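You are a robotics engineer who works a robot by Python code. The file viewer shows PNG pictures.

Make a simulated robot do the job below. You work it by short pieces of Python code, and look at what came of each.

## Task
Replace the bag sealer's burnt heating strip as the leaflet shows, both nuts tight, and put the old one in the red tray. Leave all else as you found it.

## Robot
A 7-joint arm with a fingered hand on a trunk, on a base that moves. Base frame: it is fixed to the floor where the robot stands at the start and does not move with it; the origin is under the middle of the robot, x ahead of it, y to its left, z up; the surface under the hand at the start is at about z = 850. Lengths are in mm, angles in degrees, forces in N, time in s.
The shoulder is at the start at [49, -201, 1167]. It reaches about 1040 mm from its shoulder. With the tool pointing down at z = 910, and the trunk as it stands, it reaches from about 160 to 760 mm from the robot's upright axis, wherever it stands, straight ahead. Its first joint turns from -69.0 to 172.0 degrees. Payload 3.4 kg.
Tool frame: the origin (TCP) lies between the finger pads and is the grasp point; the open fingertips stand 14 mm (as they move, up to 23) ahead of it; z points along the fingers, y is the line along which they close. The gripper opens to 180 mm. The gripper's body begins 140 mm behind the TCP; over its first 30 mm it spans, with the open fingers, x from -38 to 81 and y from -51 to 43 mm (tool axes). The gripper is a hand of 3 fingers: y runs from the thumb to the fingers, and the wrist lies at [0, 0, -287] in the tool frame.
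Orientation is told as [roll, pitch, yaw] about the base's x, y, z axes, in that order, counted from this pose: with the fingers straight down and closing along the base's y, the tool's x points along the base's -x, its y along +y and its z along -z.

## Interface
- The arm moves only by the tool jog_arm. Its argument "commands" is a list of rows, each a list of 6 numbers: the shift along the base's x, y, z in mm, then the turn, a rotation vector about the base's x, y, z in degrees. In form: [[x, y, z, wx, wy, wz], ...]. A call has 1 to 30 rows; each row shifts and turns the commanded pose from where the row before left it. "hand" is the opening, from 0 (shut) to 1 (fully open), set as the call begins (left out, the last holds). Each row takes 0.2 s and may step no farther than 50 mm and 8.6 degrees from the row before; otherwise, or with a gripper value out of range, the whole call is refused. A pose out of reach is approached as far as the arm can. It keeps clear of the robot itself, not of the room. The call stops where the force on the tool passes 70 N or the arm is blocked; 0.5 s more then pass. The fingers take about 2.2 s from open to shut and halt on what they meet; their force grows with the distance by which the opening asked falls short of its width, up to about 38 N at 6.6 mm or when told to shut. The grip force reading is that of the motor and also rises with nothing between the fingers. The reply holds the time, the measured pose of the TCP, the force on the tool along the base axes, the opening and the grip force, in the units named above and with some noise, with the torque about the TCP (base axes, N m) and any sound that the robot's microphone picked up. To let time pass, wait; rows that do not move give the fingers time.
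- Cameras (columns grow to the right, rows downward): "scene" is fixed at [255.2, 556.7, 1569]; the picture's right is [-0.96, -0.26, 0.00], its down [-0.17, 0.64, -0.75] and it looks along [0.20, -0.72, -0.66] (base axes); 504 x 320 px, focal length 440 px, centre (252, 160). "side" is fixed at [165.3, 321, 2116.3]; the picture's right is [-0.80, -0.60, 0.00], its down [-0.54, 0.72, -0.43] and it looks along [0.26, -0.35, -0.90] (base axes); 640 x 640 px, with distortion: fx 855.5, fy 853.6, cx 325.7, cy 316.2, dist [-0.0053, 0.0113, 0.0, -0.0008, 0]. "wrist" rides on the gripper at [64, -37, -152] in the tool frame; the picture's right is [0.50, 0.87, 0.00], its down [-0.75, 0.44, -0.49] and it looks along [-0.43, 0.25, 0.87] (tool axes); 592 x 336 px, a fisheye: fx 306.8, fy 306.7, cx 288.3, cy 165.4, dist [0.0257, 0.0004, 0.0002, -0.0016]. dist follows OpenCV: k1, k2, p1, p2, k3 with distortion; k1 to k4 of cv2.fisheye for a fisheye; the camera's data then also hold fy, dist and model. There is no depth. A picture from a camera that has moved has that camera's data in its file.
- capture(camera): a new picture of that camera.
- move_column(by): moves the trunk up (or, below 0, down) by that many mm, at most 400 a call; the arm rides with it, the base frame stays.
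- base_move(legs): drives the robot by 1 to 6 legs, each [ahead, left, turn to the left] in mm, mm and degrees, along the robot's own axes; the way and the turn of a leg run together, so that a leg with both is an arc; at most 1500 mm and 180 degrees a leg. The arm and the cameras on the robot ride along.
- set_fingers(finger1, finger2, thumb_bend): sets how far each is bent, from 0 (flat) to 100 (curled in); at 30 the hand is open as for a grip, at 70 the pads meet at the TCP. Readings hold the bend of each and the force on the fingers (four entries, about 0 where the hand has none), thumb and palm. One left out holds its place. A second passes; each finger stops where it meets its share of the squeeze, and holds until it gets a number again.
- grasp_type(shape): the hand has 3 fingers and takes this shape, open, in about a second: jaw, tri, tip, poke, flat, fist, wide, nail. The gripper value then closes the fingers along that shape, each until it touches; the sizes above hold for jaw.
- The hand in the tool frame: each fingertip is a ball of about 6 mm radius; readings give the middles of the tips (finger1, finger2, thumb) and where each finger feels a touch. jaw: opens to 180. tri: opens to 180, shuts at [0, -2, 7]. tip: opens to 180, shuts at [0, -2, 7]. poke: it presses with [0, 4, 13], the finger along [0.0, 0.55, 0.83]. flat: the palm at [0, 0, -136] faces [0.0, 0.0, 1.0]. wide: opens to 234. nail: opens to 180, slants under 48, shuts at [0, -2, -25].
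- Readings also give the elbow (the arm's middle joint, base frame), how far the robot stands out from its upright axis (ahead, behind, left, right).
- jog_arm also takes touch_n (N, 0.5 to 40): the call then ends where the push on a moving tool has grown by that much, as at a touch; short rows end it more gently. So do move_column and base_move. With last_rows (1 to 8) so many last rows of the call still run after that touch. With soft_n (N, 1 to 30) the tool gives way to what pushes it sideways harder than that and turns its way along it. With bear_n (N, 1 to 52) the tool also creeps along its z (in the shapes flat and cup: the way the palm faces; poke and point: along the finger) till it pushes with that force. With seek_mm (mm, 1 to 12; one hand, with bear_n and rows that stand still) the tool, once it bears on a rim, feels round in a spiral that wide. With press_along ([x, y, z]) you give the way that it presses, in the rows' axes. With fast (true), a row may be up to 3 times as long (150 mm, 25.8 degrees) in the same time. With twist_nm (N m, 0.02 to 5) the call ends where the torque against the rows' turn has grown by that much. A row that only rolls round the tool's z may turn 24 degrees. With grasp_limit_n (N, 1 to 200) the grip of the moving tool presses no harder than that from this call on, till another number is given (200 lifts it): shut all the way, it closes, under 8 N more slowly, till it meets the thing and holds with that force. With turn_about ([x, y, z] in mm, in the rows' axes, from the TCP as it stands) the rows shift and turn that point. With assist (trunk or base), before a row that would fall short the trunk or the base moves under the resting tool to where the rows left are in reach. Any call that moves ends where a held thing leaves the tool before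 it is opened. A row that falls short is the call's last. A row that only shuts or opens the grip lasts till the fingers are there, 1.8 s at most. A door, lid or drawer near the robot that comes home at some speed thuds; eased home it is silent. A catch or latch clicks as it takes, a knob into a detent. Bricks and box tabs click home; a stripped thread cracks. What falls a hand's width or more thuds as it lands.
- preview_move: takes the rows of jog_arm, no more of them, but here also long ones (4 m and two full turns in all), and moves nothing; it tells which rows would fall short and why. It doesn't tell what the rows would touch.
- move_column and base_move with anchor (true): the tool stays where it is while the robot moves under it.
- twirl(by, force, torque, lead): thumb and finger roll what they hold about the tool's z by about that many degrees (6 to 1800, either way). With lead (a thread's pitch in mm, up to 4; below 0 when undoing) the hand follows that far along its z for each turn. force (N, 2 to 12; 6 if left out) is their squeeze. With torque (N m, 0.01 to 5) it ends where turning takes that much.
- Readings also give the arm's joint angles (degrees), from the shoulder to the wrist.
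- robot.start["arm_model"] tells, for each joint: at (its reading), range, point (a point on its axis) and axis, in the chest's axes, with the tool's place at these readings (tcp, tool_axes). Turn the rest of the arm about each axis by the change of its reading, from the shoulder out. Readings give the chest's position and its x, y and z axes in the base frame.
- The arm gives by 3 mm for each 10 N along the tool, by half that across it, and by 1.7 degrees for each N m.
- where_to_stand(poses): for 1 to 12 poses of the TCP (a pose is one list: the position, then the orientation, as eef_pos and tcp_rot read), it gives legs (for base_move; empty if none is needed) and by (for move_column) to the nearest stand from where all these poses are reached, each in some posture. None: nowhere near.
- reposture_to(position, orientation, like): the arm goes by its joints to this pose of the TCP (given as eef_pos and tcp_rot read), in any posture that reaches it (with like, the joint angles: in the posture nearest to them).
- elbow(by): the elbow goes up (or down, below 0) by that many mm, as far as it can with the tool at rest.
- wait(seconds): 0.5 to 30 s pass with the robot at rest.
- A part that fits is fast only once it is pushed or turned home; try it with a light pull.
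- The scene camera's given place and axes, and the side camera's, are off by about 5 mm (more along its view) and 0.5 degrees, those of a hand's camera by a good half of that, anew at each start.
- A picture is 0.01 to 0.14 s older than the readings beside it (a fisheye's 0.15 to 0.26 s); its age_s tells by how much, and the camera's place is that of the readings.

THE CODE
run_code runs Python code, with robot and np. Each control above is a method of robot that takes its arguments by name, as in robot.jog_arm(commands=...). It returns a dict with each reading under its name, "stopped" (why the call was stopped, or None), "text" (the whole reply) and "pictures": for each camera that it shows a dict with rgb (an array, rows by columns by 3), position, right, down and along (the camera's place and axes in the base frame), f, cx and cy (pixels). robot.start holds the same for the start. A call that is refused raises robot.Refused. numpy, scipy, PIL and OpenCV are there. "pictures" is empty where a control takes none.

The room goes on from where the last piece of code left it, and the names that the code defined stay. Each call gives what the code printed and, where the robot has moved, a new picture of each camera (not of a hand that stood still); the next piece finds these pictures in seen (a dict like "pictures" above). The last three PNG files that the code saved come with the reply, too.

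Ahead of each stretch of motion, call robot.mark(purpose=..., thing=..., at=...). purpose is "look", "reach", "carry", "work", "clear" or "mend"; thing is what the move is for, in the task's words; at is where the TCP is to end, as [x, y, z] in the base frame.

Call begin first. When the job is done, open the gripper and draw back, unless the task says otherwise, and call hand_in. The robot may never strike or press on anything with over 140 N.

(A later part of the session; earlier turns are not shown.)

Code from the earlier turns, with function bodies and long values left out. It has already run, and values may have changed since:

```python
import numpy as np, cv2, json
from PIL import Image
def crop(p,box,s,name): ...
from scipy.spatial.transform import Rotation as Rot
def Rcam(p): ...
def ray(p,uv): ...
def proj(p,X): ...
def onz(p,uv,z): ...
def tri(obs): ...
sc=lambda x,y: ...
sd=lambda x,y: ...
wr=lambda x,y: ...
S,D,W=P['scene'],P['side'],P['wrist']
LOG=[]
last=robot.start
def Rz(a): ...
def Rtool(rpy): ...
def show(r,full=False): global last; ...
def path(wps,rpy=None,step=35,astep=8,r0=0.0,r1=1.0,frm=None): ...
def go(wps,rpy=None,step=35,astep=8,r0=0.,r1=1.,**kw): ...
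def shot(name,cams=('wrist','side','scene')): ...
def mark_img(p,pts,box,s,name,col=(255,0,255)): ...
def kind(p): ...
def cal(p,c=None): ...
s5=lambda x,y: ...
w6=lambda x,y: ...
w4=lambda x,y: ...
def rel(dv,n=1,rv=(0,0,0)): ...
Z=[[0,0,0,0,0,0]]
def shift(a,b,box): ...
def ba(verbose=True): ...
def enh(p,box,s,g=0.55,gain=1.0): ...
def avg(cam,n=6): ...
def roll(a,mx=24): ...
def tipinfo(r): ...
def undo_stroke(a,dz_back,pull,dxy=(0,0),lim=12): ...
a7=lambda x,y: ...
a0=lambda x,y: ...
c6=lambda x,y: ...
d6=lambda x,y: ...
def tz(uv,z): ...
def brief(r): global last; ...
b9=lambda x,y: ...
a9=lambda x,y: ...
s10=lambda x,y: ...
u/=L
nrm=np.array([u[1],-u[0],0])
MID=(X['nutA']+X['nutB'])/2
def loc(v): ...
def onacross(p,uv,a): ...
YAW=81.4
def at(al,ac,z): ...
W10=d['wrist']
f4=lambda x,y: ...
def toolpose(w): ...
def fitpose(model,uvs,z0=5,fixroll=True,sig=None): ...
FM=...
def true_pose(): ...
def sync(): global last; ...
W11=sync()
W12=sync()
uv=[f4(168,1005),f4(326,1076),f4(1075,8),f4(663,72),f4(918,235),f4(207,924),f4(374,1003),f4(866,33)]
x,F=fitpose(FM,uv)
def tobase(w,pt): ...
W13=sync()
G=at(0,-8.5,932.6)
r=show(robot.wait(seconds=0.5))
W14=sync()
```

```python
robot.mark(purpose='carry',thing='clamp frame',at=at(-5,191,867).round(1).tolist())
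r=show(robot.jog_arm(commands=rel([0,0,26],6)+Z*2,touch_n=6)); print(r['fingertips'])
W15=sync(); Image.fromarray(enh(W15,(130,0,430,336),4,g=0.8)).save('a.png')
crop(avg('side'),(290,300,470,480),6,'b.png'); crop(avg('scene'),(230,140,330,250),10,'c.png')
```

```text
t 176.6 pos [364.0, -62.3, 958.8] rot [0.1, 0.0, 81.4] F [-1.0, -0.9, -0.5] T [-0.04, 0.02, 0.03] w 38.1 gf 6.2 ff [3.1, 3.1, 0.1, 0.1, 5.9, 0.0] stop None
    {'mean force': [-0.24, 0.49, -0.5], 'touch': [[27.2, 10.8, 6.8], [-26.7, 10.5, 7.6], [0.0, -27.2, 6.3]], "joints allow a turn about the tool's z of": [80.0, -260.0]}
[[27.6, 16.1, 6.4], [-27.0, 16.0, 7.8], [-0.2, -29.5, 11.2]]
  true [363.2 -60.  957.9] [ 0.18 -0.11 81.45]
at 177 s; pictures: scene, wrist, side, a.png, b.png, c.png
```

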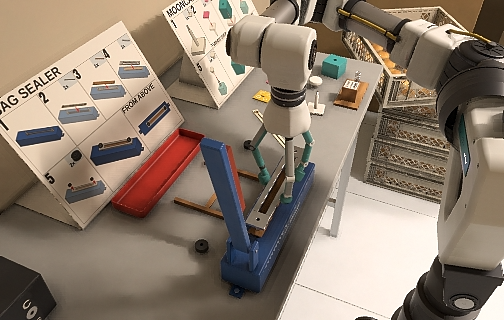

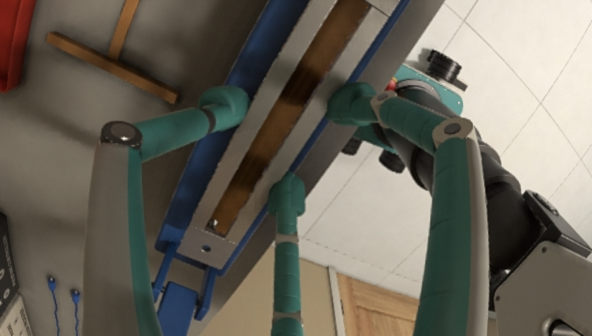

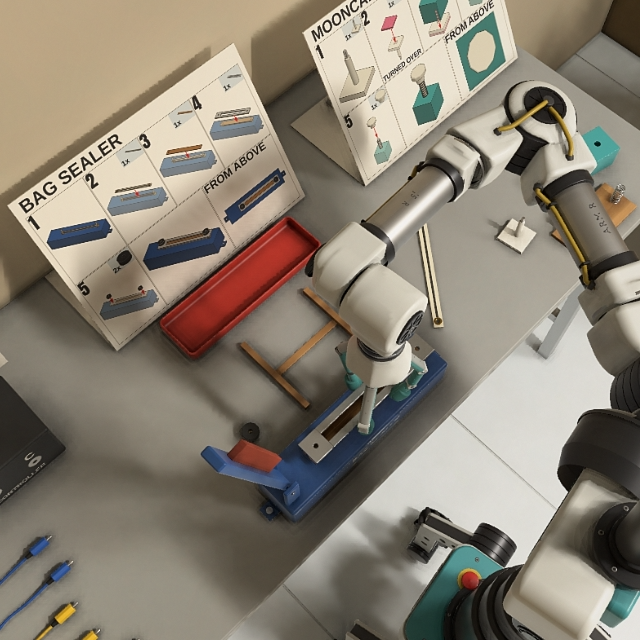

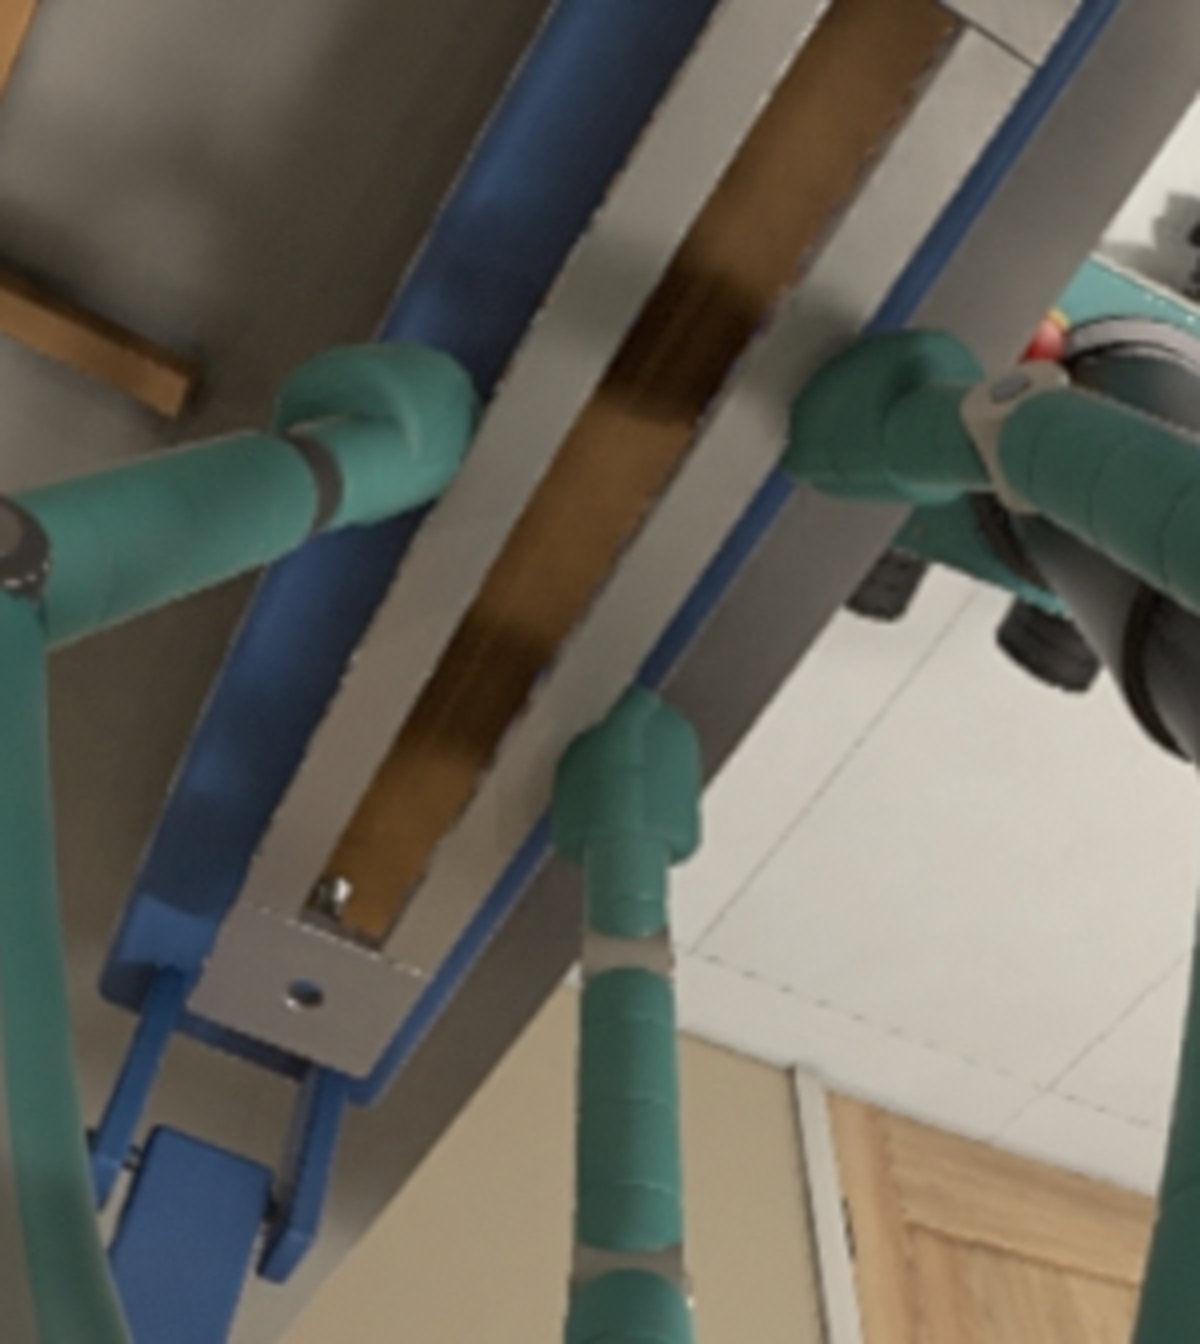

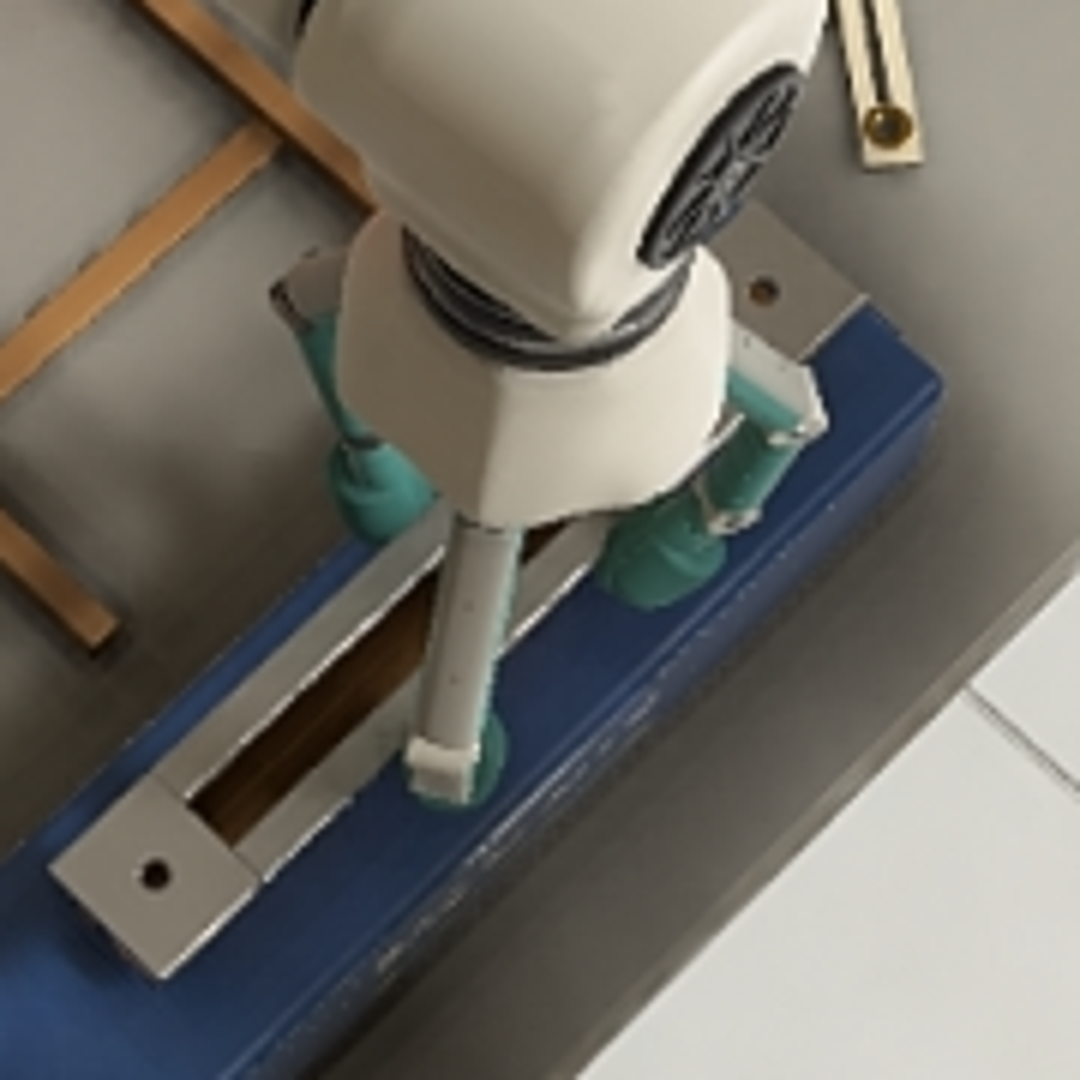

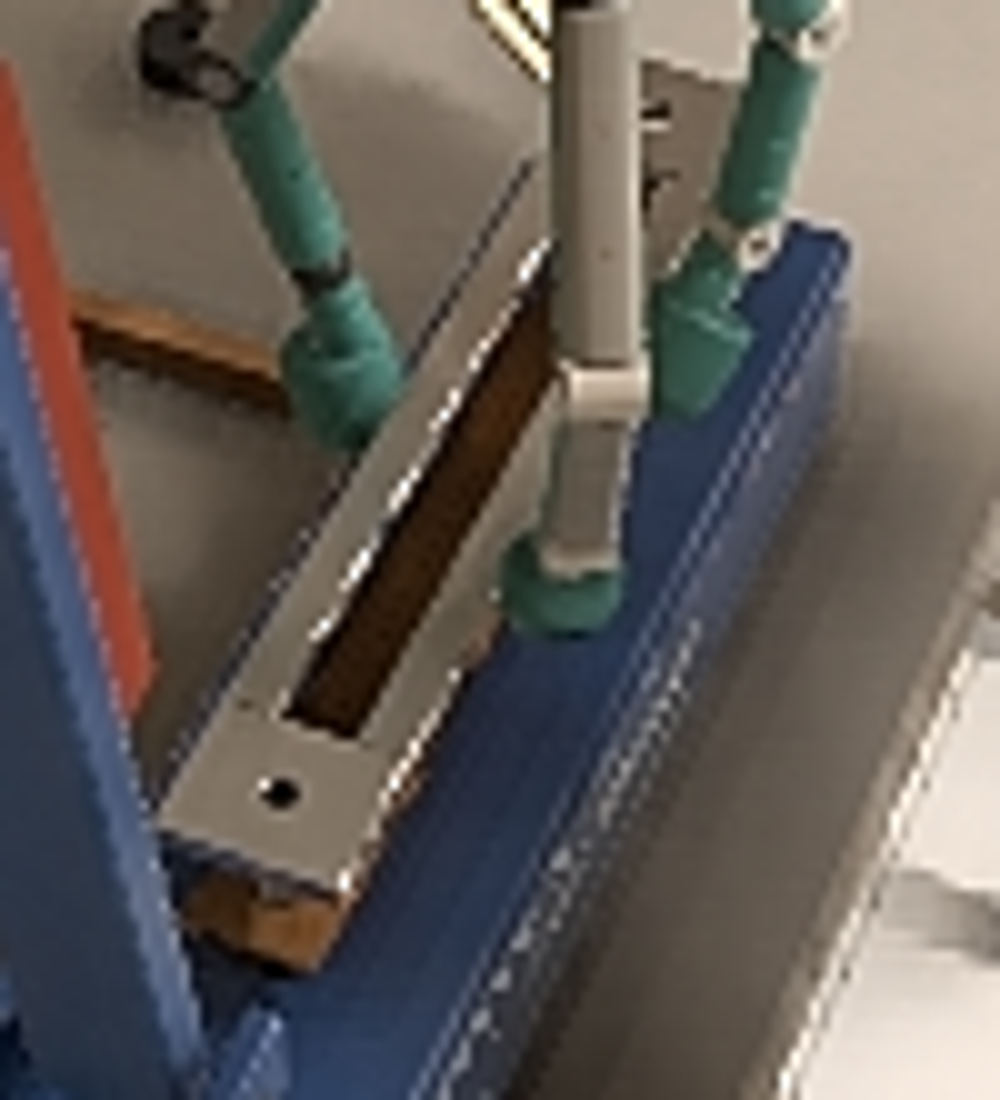

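```python
G=at(-3,191,880)
r=go([at(0,-4,968),at(-3,150,955),at(-3,191,915),G],step=24); sync()
r=show(robot.jog_arm(commands=rel([0,0,-7],2)+rel([0,0,-9],6),touch_n=2.5)); print(r['fingertips'])
show(robot.wait(seconds=0.5))
W16=sync(); Image.fromarray(enh(W16,(130,0,430,336),4,g=0.8)).save('a.png')
D4=avg('side');crop(D4,(290,300,470,480),6,'b.png'); S4=avg('scene');crop(S4,(230,140,330,250),10,'c.png')
```

```text
t 180.1 pos [558.4, -94.1, 881.7] rot [0.1, 0.0, 81.4] F [0.0, 0.2, -0.7] T [0.03, 0.01, -0.03] w 38.0 gf 6.0 ff [3.0, 2.8, 0.1, 0.0, 5.5, 0.0] stop None
    {'touch': [[26.6, 10.7, 6.2], [-27.1, 11.2, 8.0], [0.3, -27.7, 6.2]], "joints allow a turn about the tool's z of": [110.0, -230.0]}
  true [559.5 -93.2 881.3] [ 0.19 -0.02 81.38]
t 182.2 pos [559.3, -94.9, 867.1] rot [0.0, 0.0, 81.5] F [0.2, 0.0, 1.6] T [0.01, -0.07, -0.01] w 37.1 gf 6.1 ff [2.9, 2.5, 0.0, 0.1, 6.9, 0.0] stop stopped in row 8: the force on the tool changed by as much as was asked; the commanded pose now lies on the row's line, as far along as the tool got
    {'touch': [[25.7, 11.4, 5.1], [-26.9, 10.6, 4.9], [-0.2, -27.8, 8.3]], "joints allow a turn about the tool's z of": [110.0, -230.0], 'stopped in row 8': "the force on the tool changed by as much as was asked; the commanded pose now lies on the row's line, as far along as the tool got"}
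[[25.8, 15.2, 7.2], [-27.4, 14.9, 7.2], [0.6, -29.6, 10.2]]
t 182.7 pos [559.3, -94.9, 867.2] rot [0.0, 0.0, 81.5] F [0.6, 0.5, -0.3] T [-0.07, -0.06, -0.04] w 37.1 gf 6.4 ff [2.8, 2.6, 0.0, 0.1, 6.7, 0.0] stop None
    {'mean force': [0.28, 0.31, 0.36], 'touch': [[26.4, 11.4, 5.1], [-26.8, 10.8, 5.3], [-0.1, -28.4, 8.2]]}
  true [558.8 -94.  866.7] [ 0.02  0.03 81.54]
at 183 s; pictures: scene, wrist, side, a.png, b.png, c.png
```

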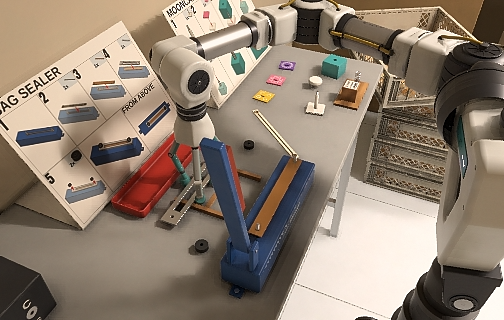

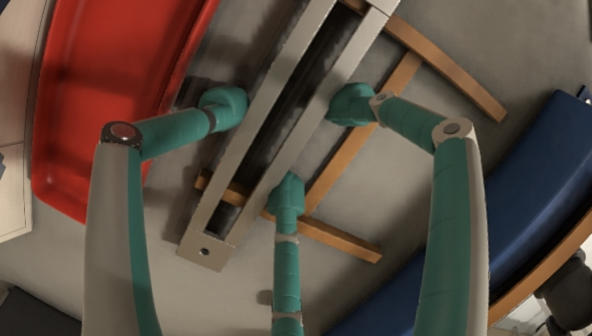

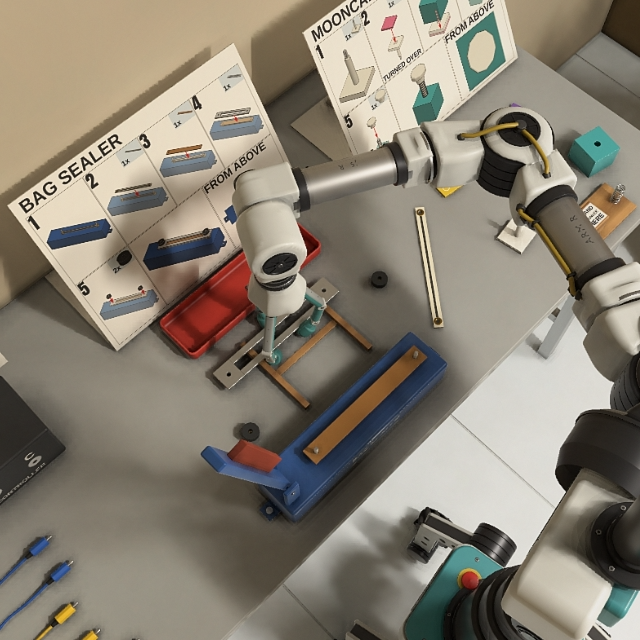

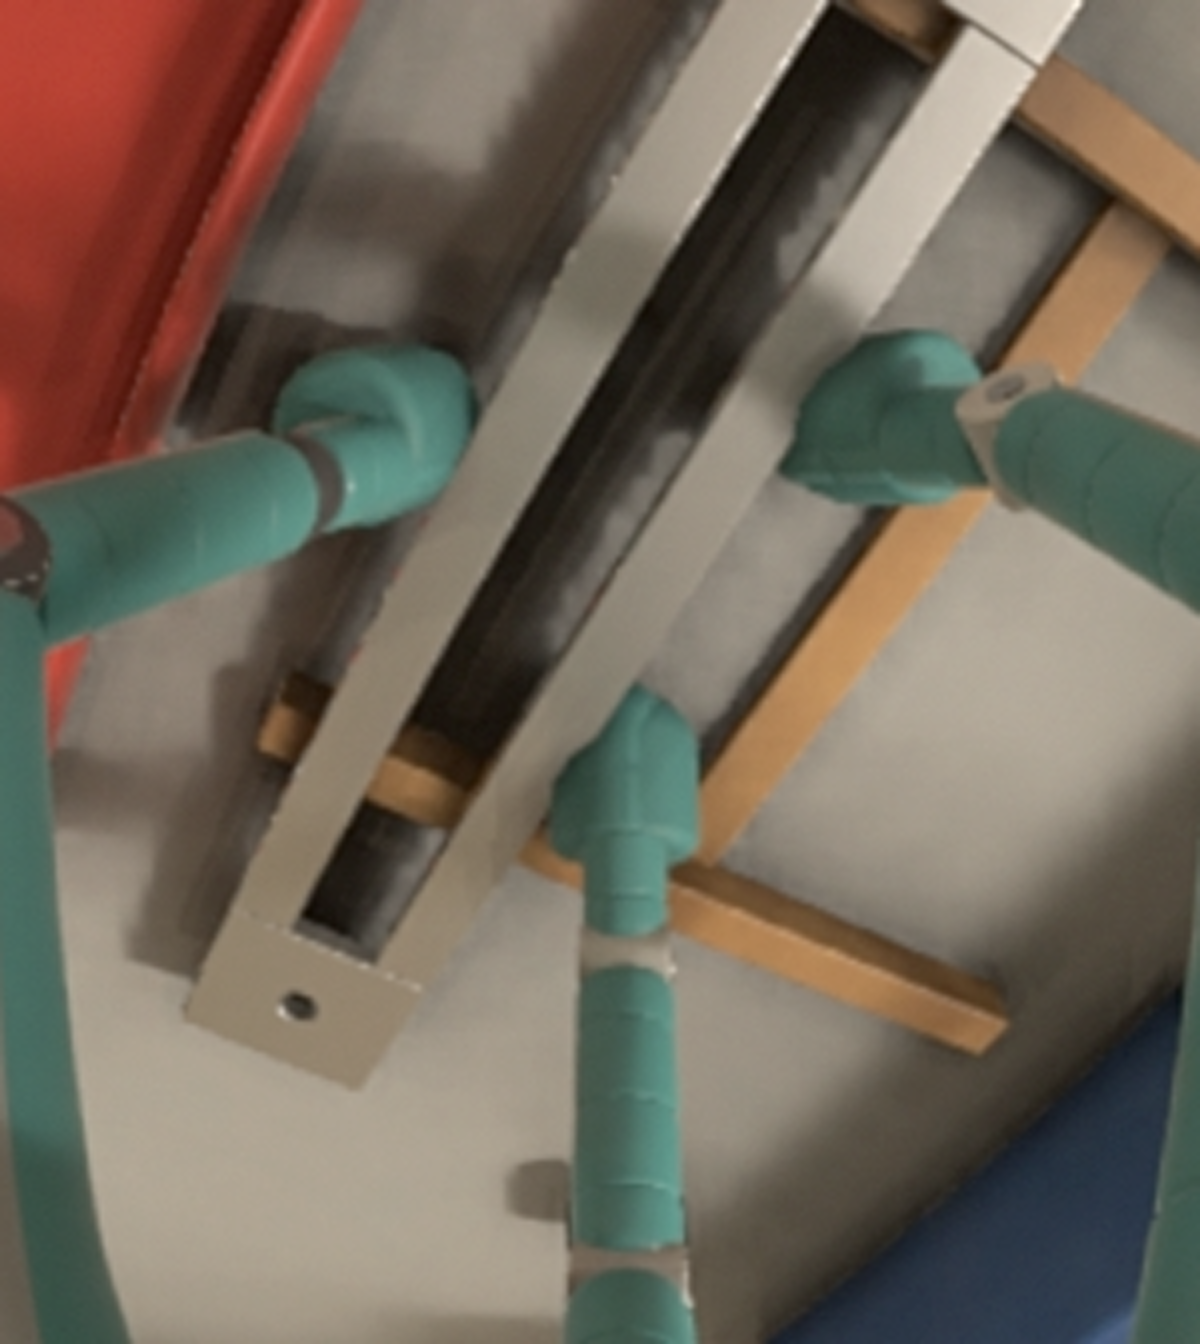

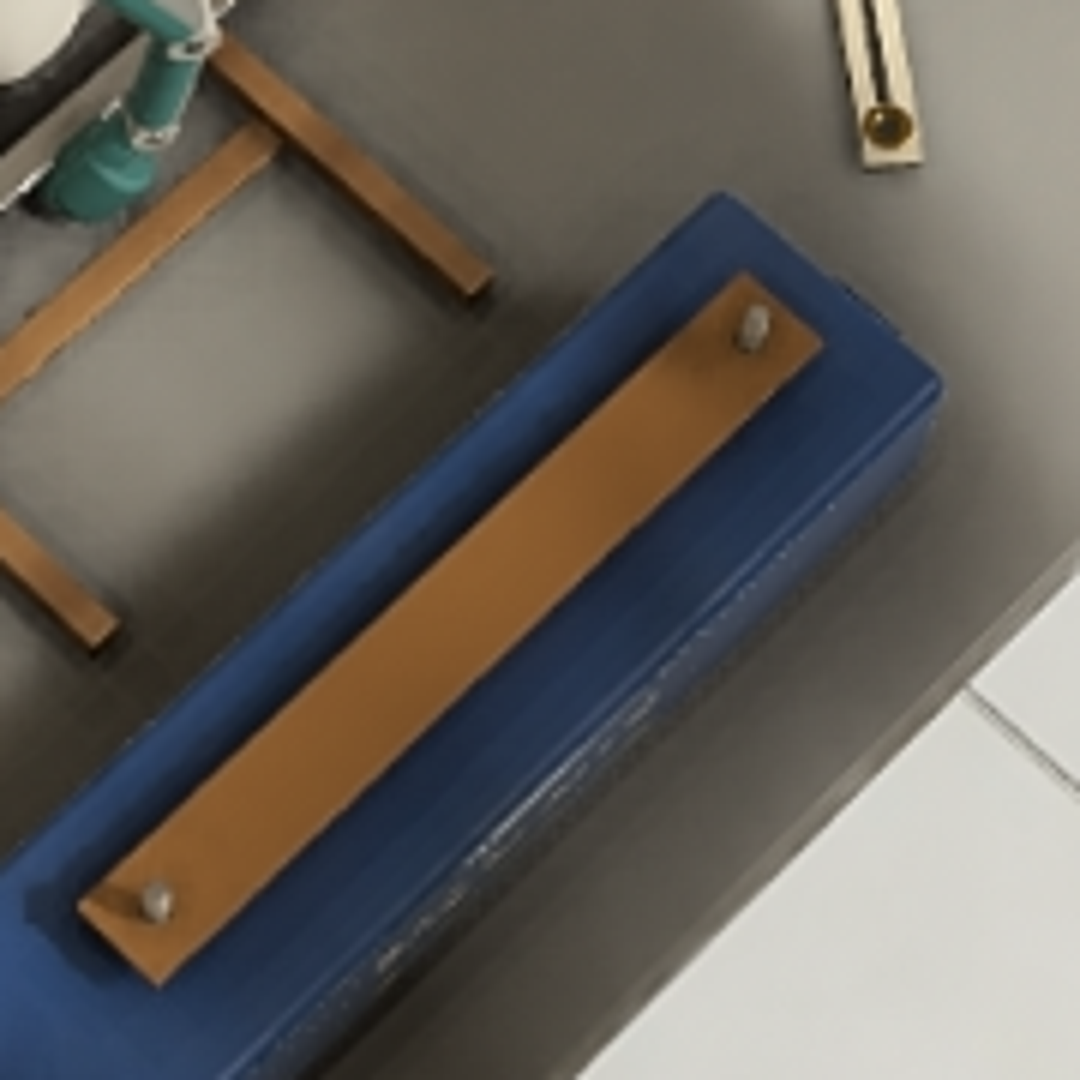

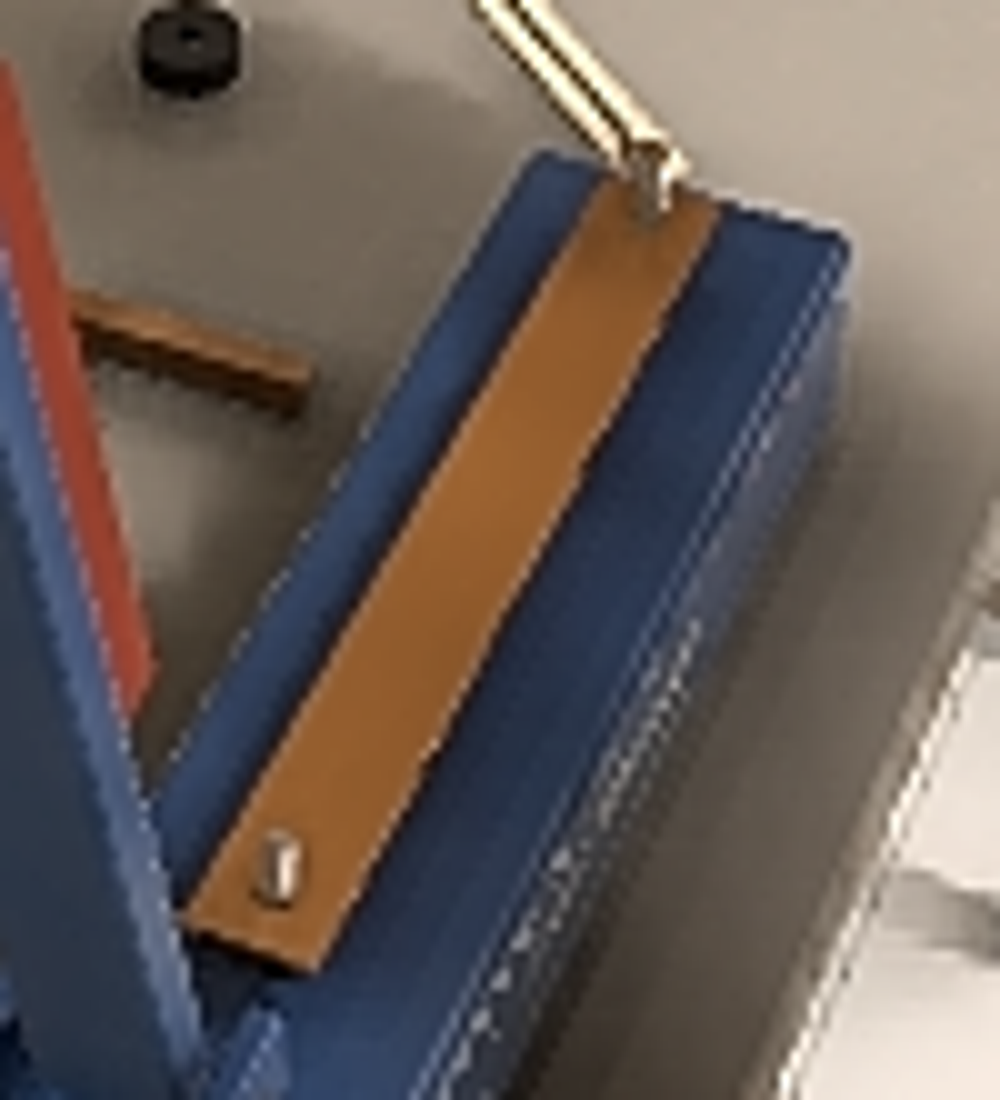

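```python
W16=avg('wrist'); FRAME_REST=true_pose()[:2]
box=(480,190,592,336); Image.fromarray(enh(W16,box,9,g=0.7)).save('a.png')
for q in [(78,907),(159,988),(745,270),(825,346)]: print(loc(onz(cal(D),d6(*q),924)))
print('studs',loc(onz(cal(D),d6(155,897),941)),loc(onz(cal(D),d6(757,316),941)))
uv=[f4(186,1014),f4(359,1090),f4(1036,68),f4(243,908),f4(423,988),f4(298,1006)]
x,F=fitpose([(122,18.75,0),(122,-18.75,0),(-87.8,-18.75,0),(87.8,18.75,0),(87.8,-18.75,0),(105,0,0)],uv,fixroll=False)
for q in tobase(W16,F([(105,0,0),(-105,0,0),(0,0,0)])): print(loc(q))
```

```text
[117.3  14.6 924. ]
[117.6 -13.1 924. ]
[-118.1   14.6  924. ]
[-117.   -13.7  924. ]
studs [106.1  -0.4 941. ] [-104.4    0.1  941. ]
pose [-2.12 -8.67 -2.6  -1.72  1.88 -0.57] +- [0.31 0.3  0.88 0.64 0.58 0.17] res [[-0.2, 0.2], [0.5, 0.1], [-0.1, 0.3], [-2.0, -0.8], [1.1, 0.6], [0.7, -0.4]]
[103.3 197.3 865.8]
[-106.6  200.   872.7]
[ -1.6 198.7 869.3]
at 183 s; pictures: a.png
```

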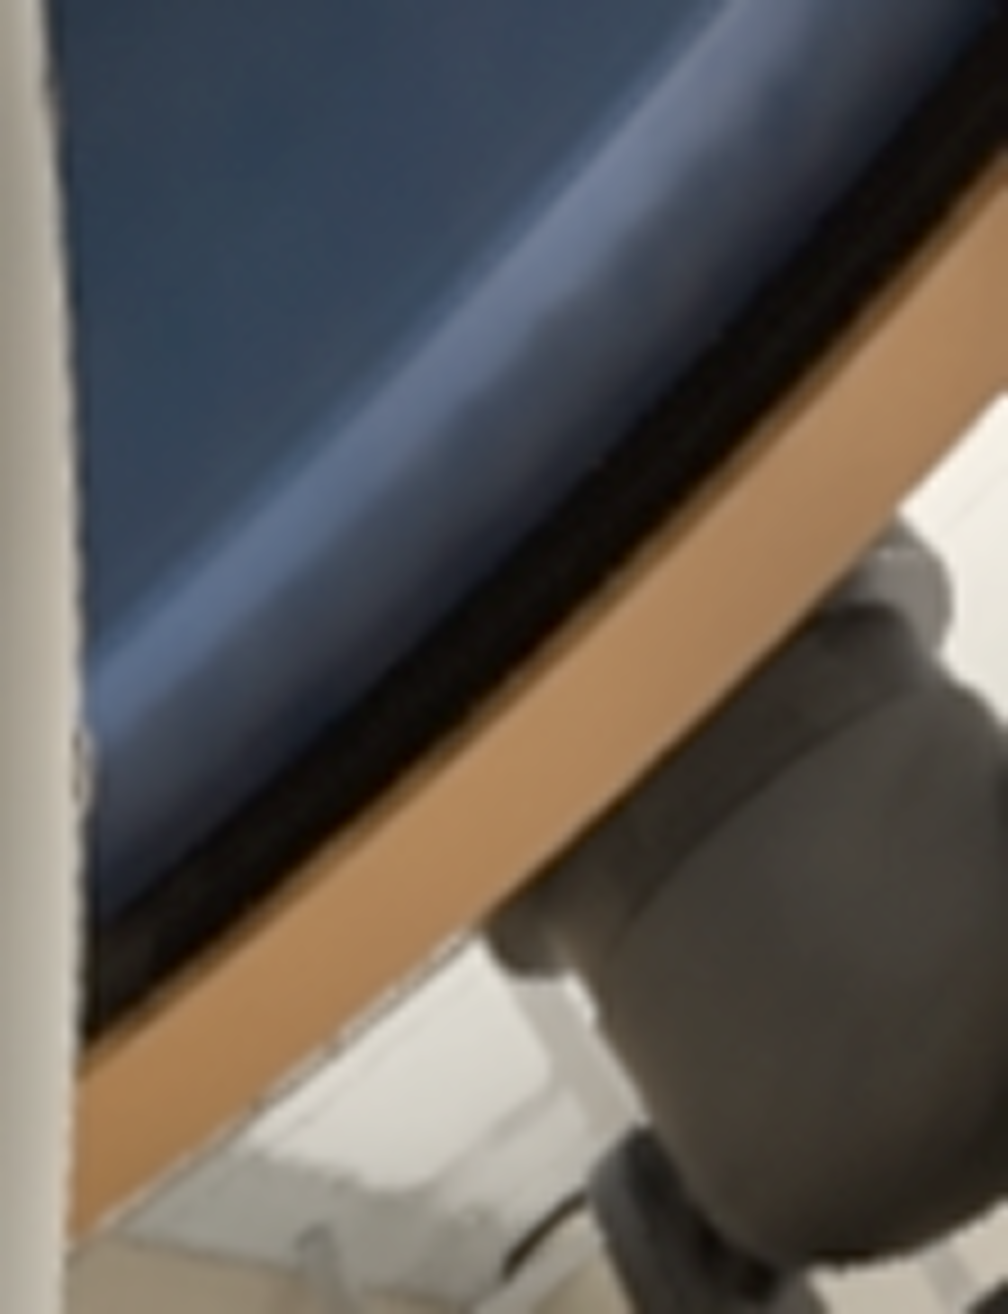

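```python
from scipy.ndimage import map_coordinates
def sample(p,pts):
    q=proj(cal(p),pts)-0.5
    return np.array([map_coordinates(p['rgb'][...,k].astype(float),[q[:,1],q[:,0]],order=1) for k in range(3)]).T
for z in np.arange(934,904,-1.0):
    print(z,sample(W16,[at(a,14.3,z) for a in np.linspace(-20,30,30)]).mean(0).round(0))
```

```text
934.0 [139. 102.  68.]
933.0 [141. 104.  68.]
932.0 [142. 104.  69.]
931.0 [143. 105.  70.]
930.0 [143. 106.  71.]
929.0 [144. 107.  72.]
928.0 [144. 107.  72.]
927.0 [144. 107.  73.]
926.0 [143. 108.  75.]
925.0 [130. 100.  70.]
924.0 [102.  78.  54.]
923.0 [82. 66. 49.]
922.0 [60. 51. 41.]
921.0 [54. 49. 42.]
920.0 [54. 50. 44.]
919.0 [57. 53. 46.]
918.0 [58. 54. 47.]
917.0 [58. 54. 47.]
916.0 [58. 55. 47.]
915.0 [58. 56. 49.]
914.0 [61. 59. 54.]
913.0 [63. 62. 57.]
912.0 [64. 63. 59.]
911.0 [66. 66. 61.]
910.0 [68. 68. 64.]
909.0 [70. 71. 67.]
908.0 [73. 73. 70.]
907.0 [73. 75. 71.]
906.0 [74. 76. 73.]
905.0 [76. 78. 75.]
at 183 s; pictures: none, as the robot has not moved
```

```python
def rect(p,al,ac,z,res=0.25,c=None):
    A,C=np.meshgrid(np.arange(al[0],al[1],res),np.arange(ac[0],ac[1],res))
    pts=MID[None,:]*[1,1,0]+A.reshape(-1,1)*u+C.reshape(-1,1)*nrm+[0,0,z]
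    q=proj(cal(p) if c is None else c,pts)-0.5
    return cv2.remap(p['rgb'],q[:,0].reshape(A.shape).astype(np.float32),q[:,1].reshape(A.shape).astype(np.float32),cv2.INTER_CUBIC)
ims=[]
for p in [W10,W11,W12,W13,W14,W15,W16]:
    a=rect(p,(30,70),(190,240),861.6,0.2); b=rect(p,(150,190),(0,50),909,0.2); c=rect(p,(150,190),(-50,0),909,0.2); e=rect(p,(30,70),(60,110),861.6,0.2)
    im=np.vstack([a,e,b,c]); im=(255*np.clip(im/255*1.5,0,1)**0.7).astype(np.uint8)
    im[::50]=im[::50]//2+np.array([0,127,0],np.uint8); im[:,::50]=im[:,::50]//2+np.array([0,127,0],np.uint8); ims.append(im)
Image.fromarray(np.hstack(ims)).save('a.png')
```

```text
at 183 s; pictures: a.png
```

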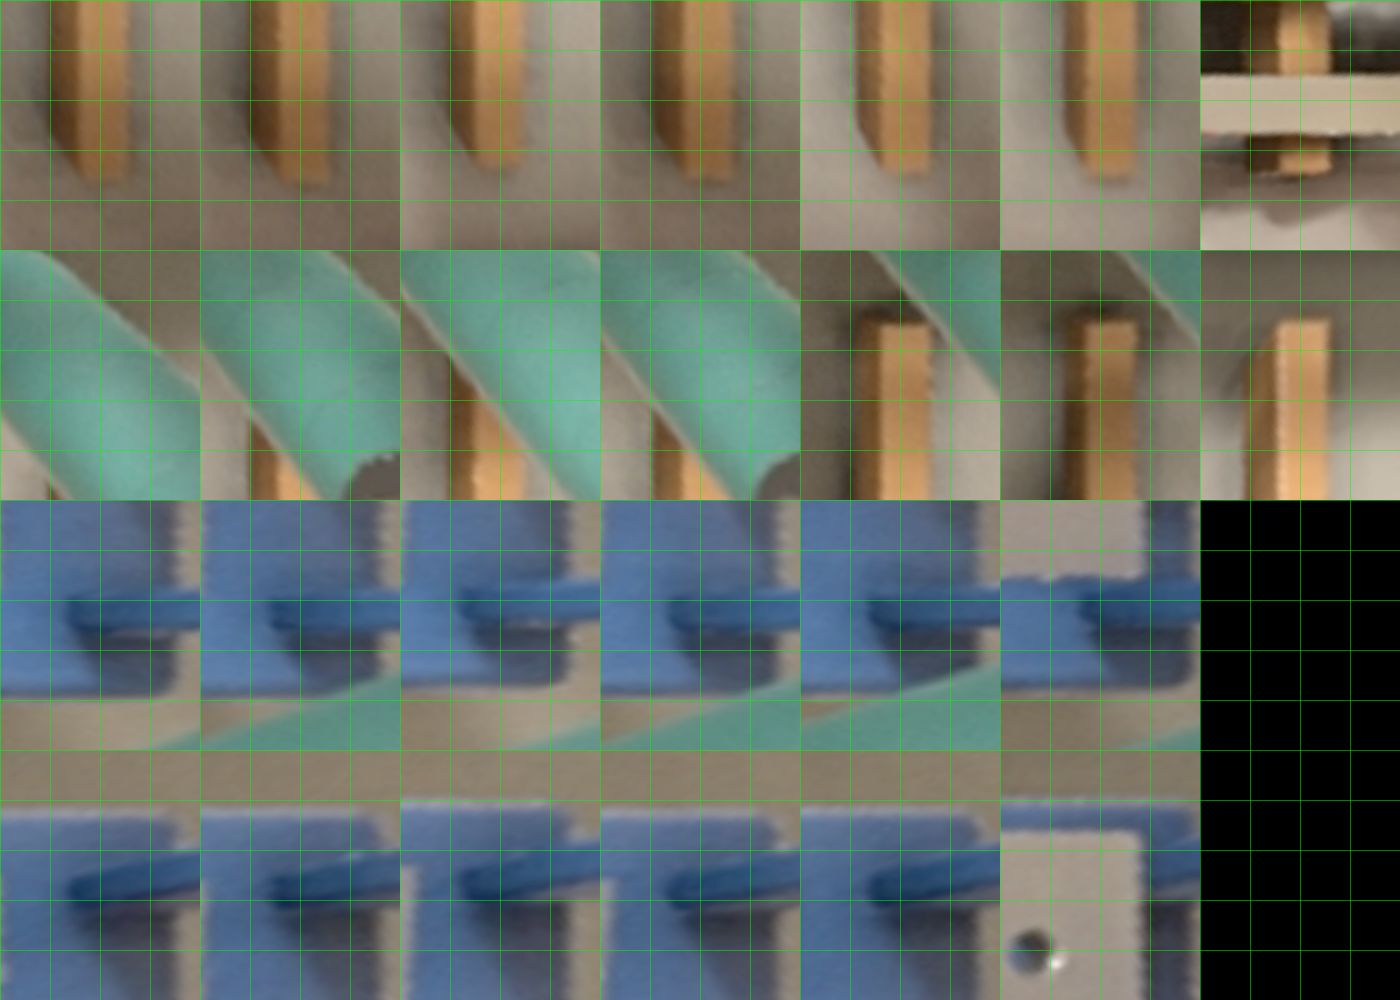

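```python
CMD=None; CROT=None
def est(r,k=0.35,reset=False):
    global CMD,CROT,last
    p,e,w=true_pose(); m=(p+np.array(r['eef_pos']))/2; e=(Rot.from_euler('xyz',[e,r['tcp_rot']],degrees=True)).mean()
    if reset or CMD is None: CMD,CROT=m,e
    else:
        CMD=CMD+k*(m-CMD); CROT=Rot.from_rotvec(k*(e*CROT.inv()).as_rotvec())*CROT
    last=dict(r); last['eef_pos']=CMD.tolist(); last['tcp_rot']=CROT.as_euler('xyz',degrees=True).tolist()
    print('  est',loc(CMD),np.round(last['tcp_rot'],2),'read',loc(r['eef_pos']),'cam',loc(p),'F',r.get('mean force',r['force']),'T',r['ft_torque'],'w',r['width'],'ff',r['finger forces'],(r['stopped'] or '')[:60],{k:v for k,v in r.items() if 'sound' in k or 'heard' in k} or '')
    LOG.append({k:v for k,v in r.items() if k!='pictures'})
    return w
def mv(rows,**kw):
    global CMD,CROT
    r=robot.jog_arm(commands=[list(map(float,q)) for q in rows],**kw)
    for q in rows: CMD=CMD+np.array(q[:3]); CROT=Rot.from_rotvec(q[3:],degrees=True)*CROT
    est(r,reset=bool(r['stopped'])); return r
def still(s=0.5):
    r=robot.wait(seconds=s); return est(r,k=0)
CMD=(np.array([559.3,-94.9,867.1])+FRAME_REST[0])/2; CROT=Rot.from_euler('xyz',[0.02,0,81.5],degrees=True)
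robot.mark(purpose='clear',thing='clamp frame',at=at(-3,191,900).round(1).tolist())
r=mv([[0,0,0.5,0,0,0]]+Z*2,hand=0.37); print(r['shape'],r['fingertips'])
G=at(0,-2.8,929.6)
robot.mark(purpose='reach',thing='brown cover',at=G.round(1).tolist())
r=mv(path([at(-3,191,915),at(-2,120,965),at(0,-2.8,968),at(0,-2.8,942)],[0,0,YAW],step=30))
r=mv(path([G],step=7),touch_n=4); W17=still()
Image.fromarray(enh(W17,(130,0,430,336),4,g=0.8)).save('a.png')
```

```text
est [ -4.2 190.3 867.2] [ 0.05  0.01 81.49] read [ -4.7 190.6 867. ] cam [ -3.9 189.9 866.5] F [-0.24, 0.21, 0.3] T [0.0, -0.05, -0.02] w 66.5 ff [0.0, 0.0, 0.0, 0.0, 0.1, 0.0]  
tip [[34.8, 19.9, 6.8], [-34.4, 20.5, 8.8], [-0.3, -40.1, 8.2]]
  est [  0.1  -2.3 942.2] [ 0.04 -0.   81.4 ] read [ -0.5  -1.3 942.9] cam [  1.2  -1.7 942.2] F [0.3, 0.0, 0.3] T [0.01, 0.01, -0.04] w 66.4 ff [0.0, 0.1, 0.0, 0.1, 0.0, 0.0]  
  est [ -0.2  -2.6 929.7] [ 0.07 -0.01 81.43] read [  0.   -2.9 930. ] cam [ -1.4  -1.8 930.1] F [0.3, -0.3, -0.5] T [0.0, 0.01, 0.0] w 66.4 ff [0.0, 0.1, 0.0, 0.0, 0.0, 0.1]  
  est [ -0.2  -2.6 929.7] [ 0.07 -0.01 81.43] read [ -0.4  -3.2 929.8] cam [ -1.7  -2.  929.8] F [-0.45, 0.49, 0.29] T [-0.02, 0.02, -0.03] w 66.4 ff [0.1, 0.1, 0.0, 0.0, 0.0, 0.0]
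at 189 s; pictures: scene, wrist, side, a.png
```

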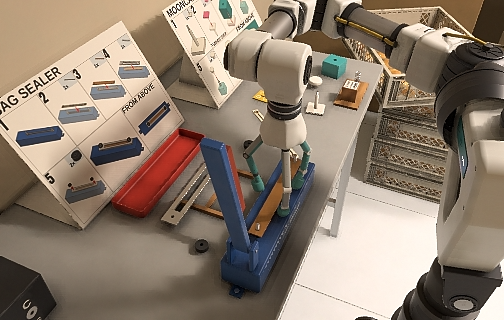

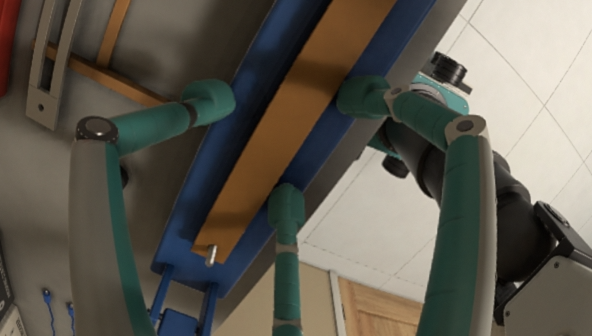

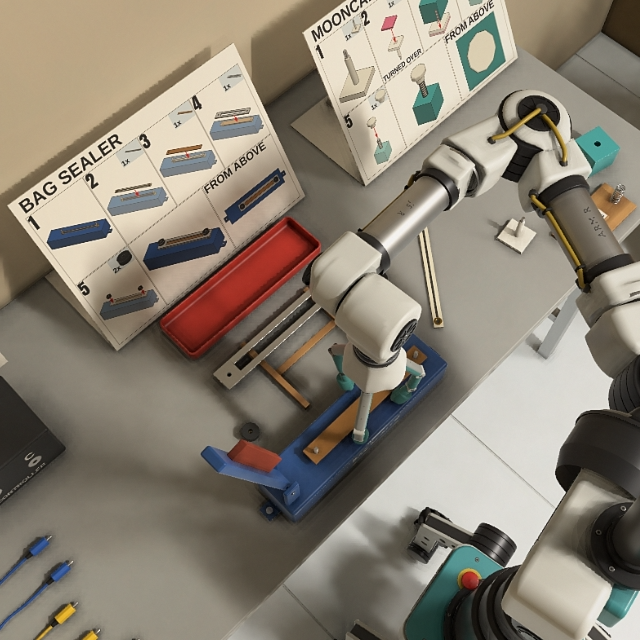

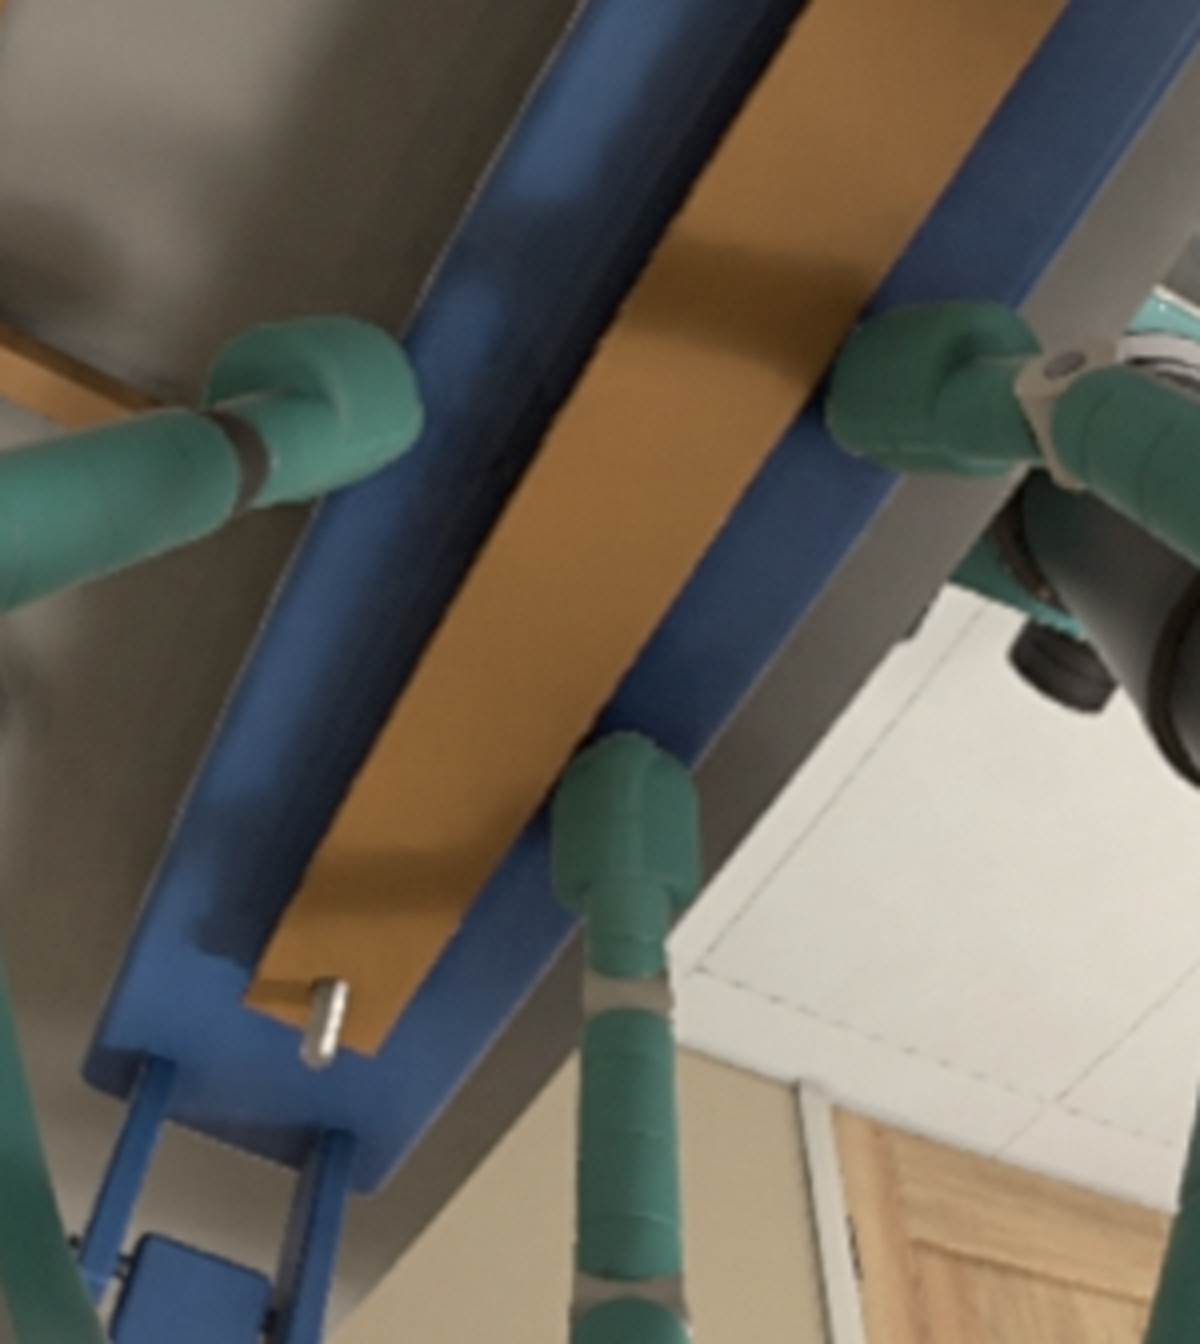

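```python
print(tz(f4(244,1001),5.7),tz(f4(374,1056),5.7),tz(f4(808,0),5.7),tz(f4(1071,0),5.7))
r=robot.set_fingers(finger1=59.7,finger2=59.7,thumb_bend=72); est(r,k=0); print(r['fingertips'],r.get('touch'),r['bend'])
W18=still()
Image.fromarray(enh(W18,(130,0,430,336),4,g=0.8)).save('a.png')
```

```text
[-117.85  -16.72    5.7 ] [-118.27   11.09    5.7 ] [ 78.42 -17.37   5.7 ] [98.16 11.48  5.7 ]
  est [ -0.2  -2.6 929.7] [ 0.07 -0.01 81.43] read [ -1.1  -0.9 930.4] cam [ -1.9  -1.9 929.7] F [-0.33, 0.04, 0.2] T [-0.02, 0.0, 0.04] w 25.2 ff [0.3, 1.4, 0.0, 0.0, 2.0, 0.0]  
[[27.1, 14.6, 6.5], [-28.8, 15.0, 6.3], [0.3, -15.1, 7.6]] [None, [-29.3, 10.1, 4.1], [0.2, -9.3, 6.8]] [59.0, 59.0, 67.0]
  est [ -0.2  -2.6 929.7] [ 0.07 -0.01 81.43] read [ -0.6  -0.6 930.4] cam [ -1.3  -1.6 929.7] F [0.98, -0.15, -0.3] T [0.01, -0.03, -0.01] w 25.7 ff [0.2, 0.1, 0.1, 0.1, 1.8, 0.0]
at 191 s; pictures: scene, wrist, side, a.png
```

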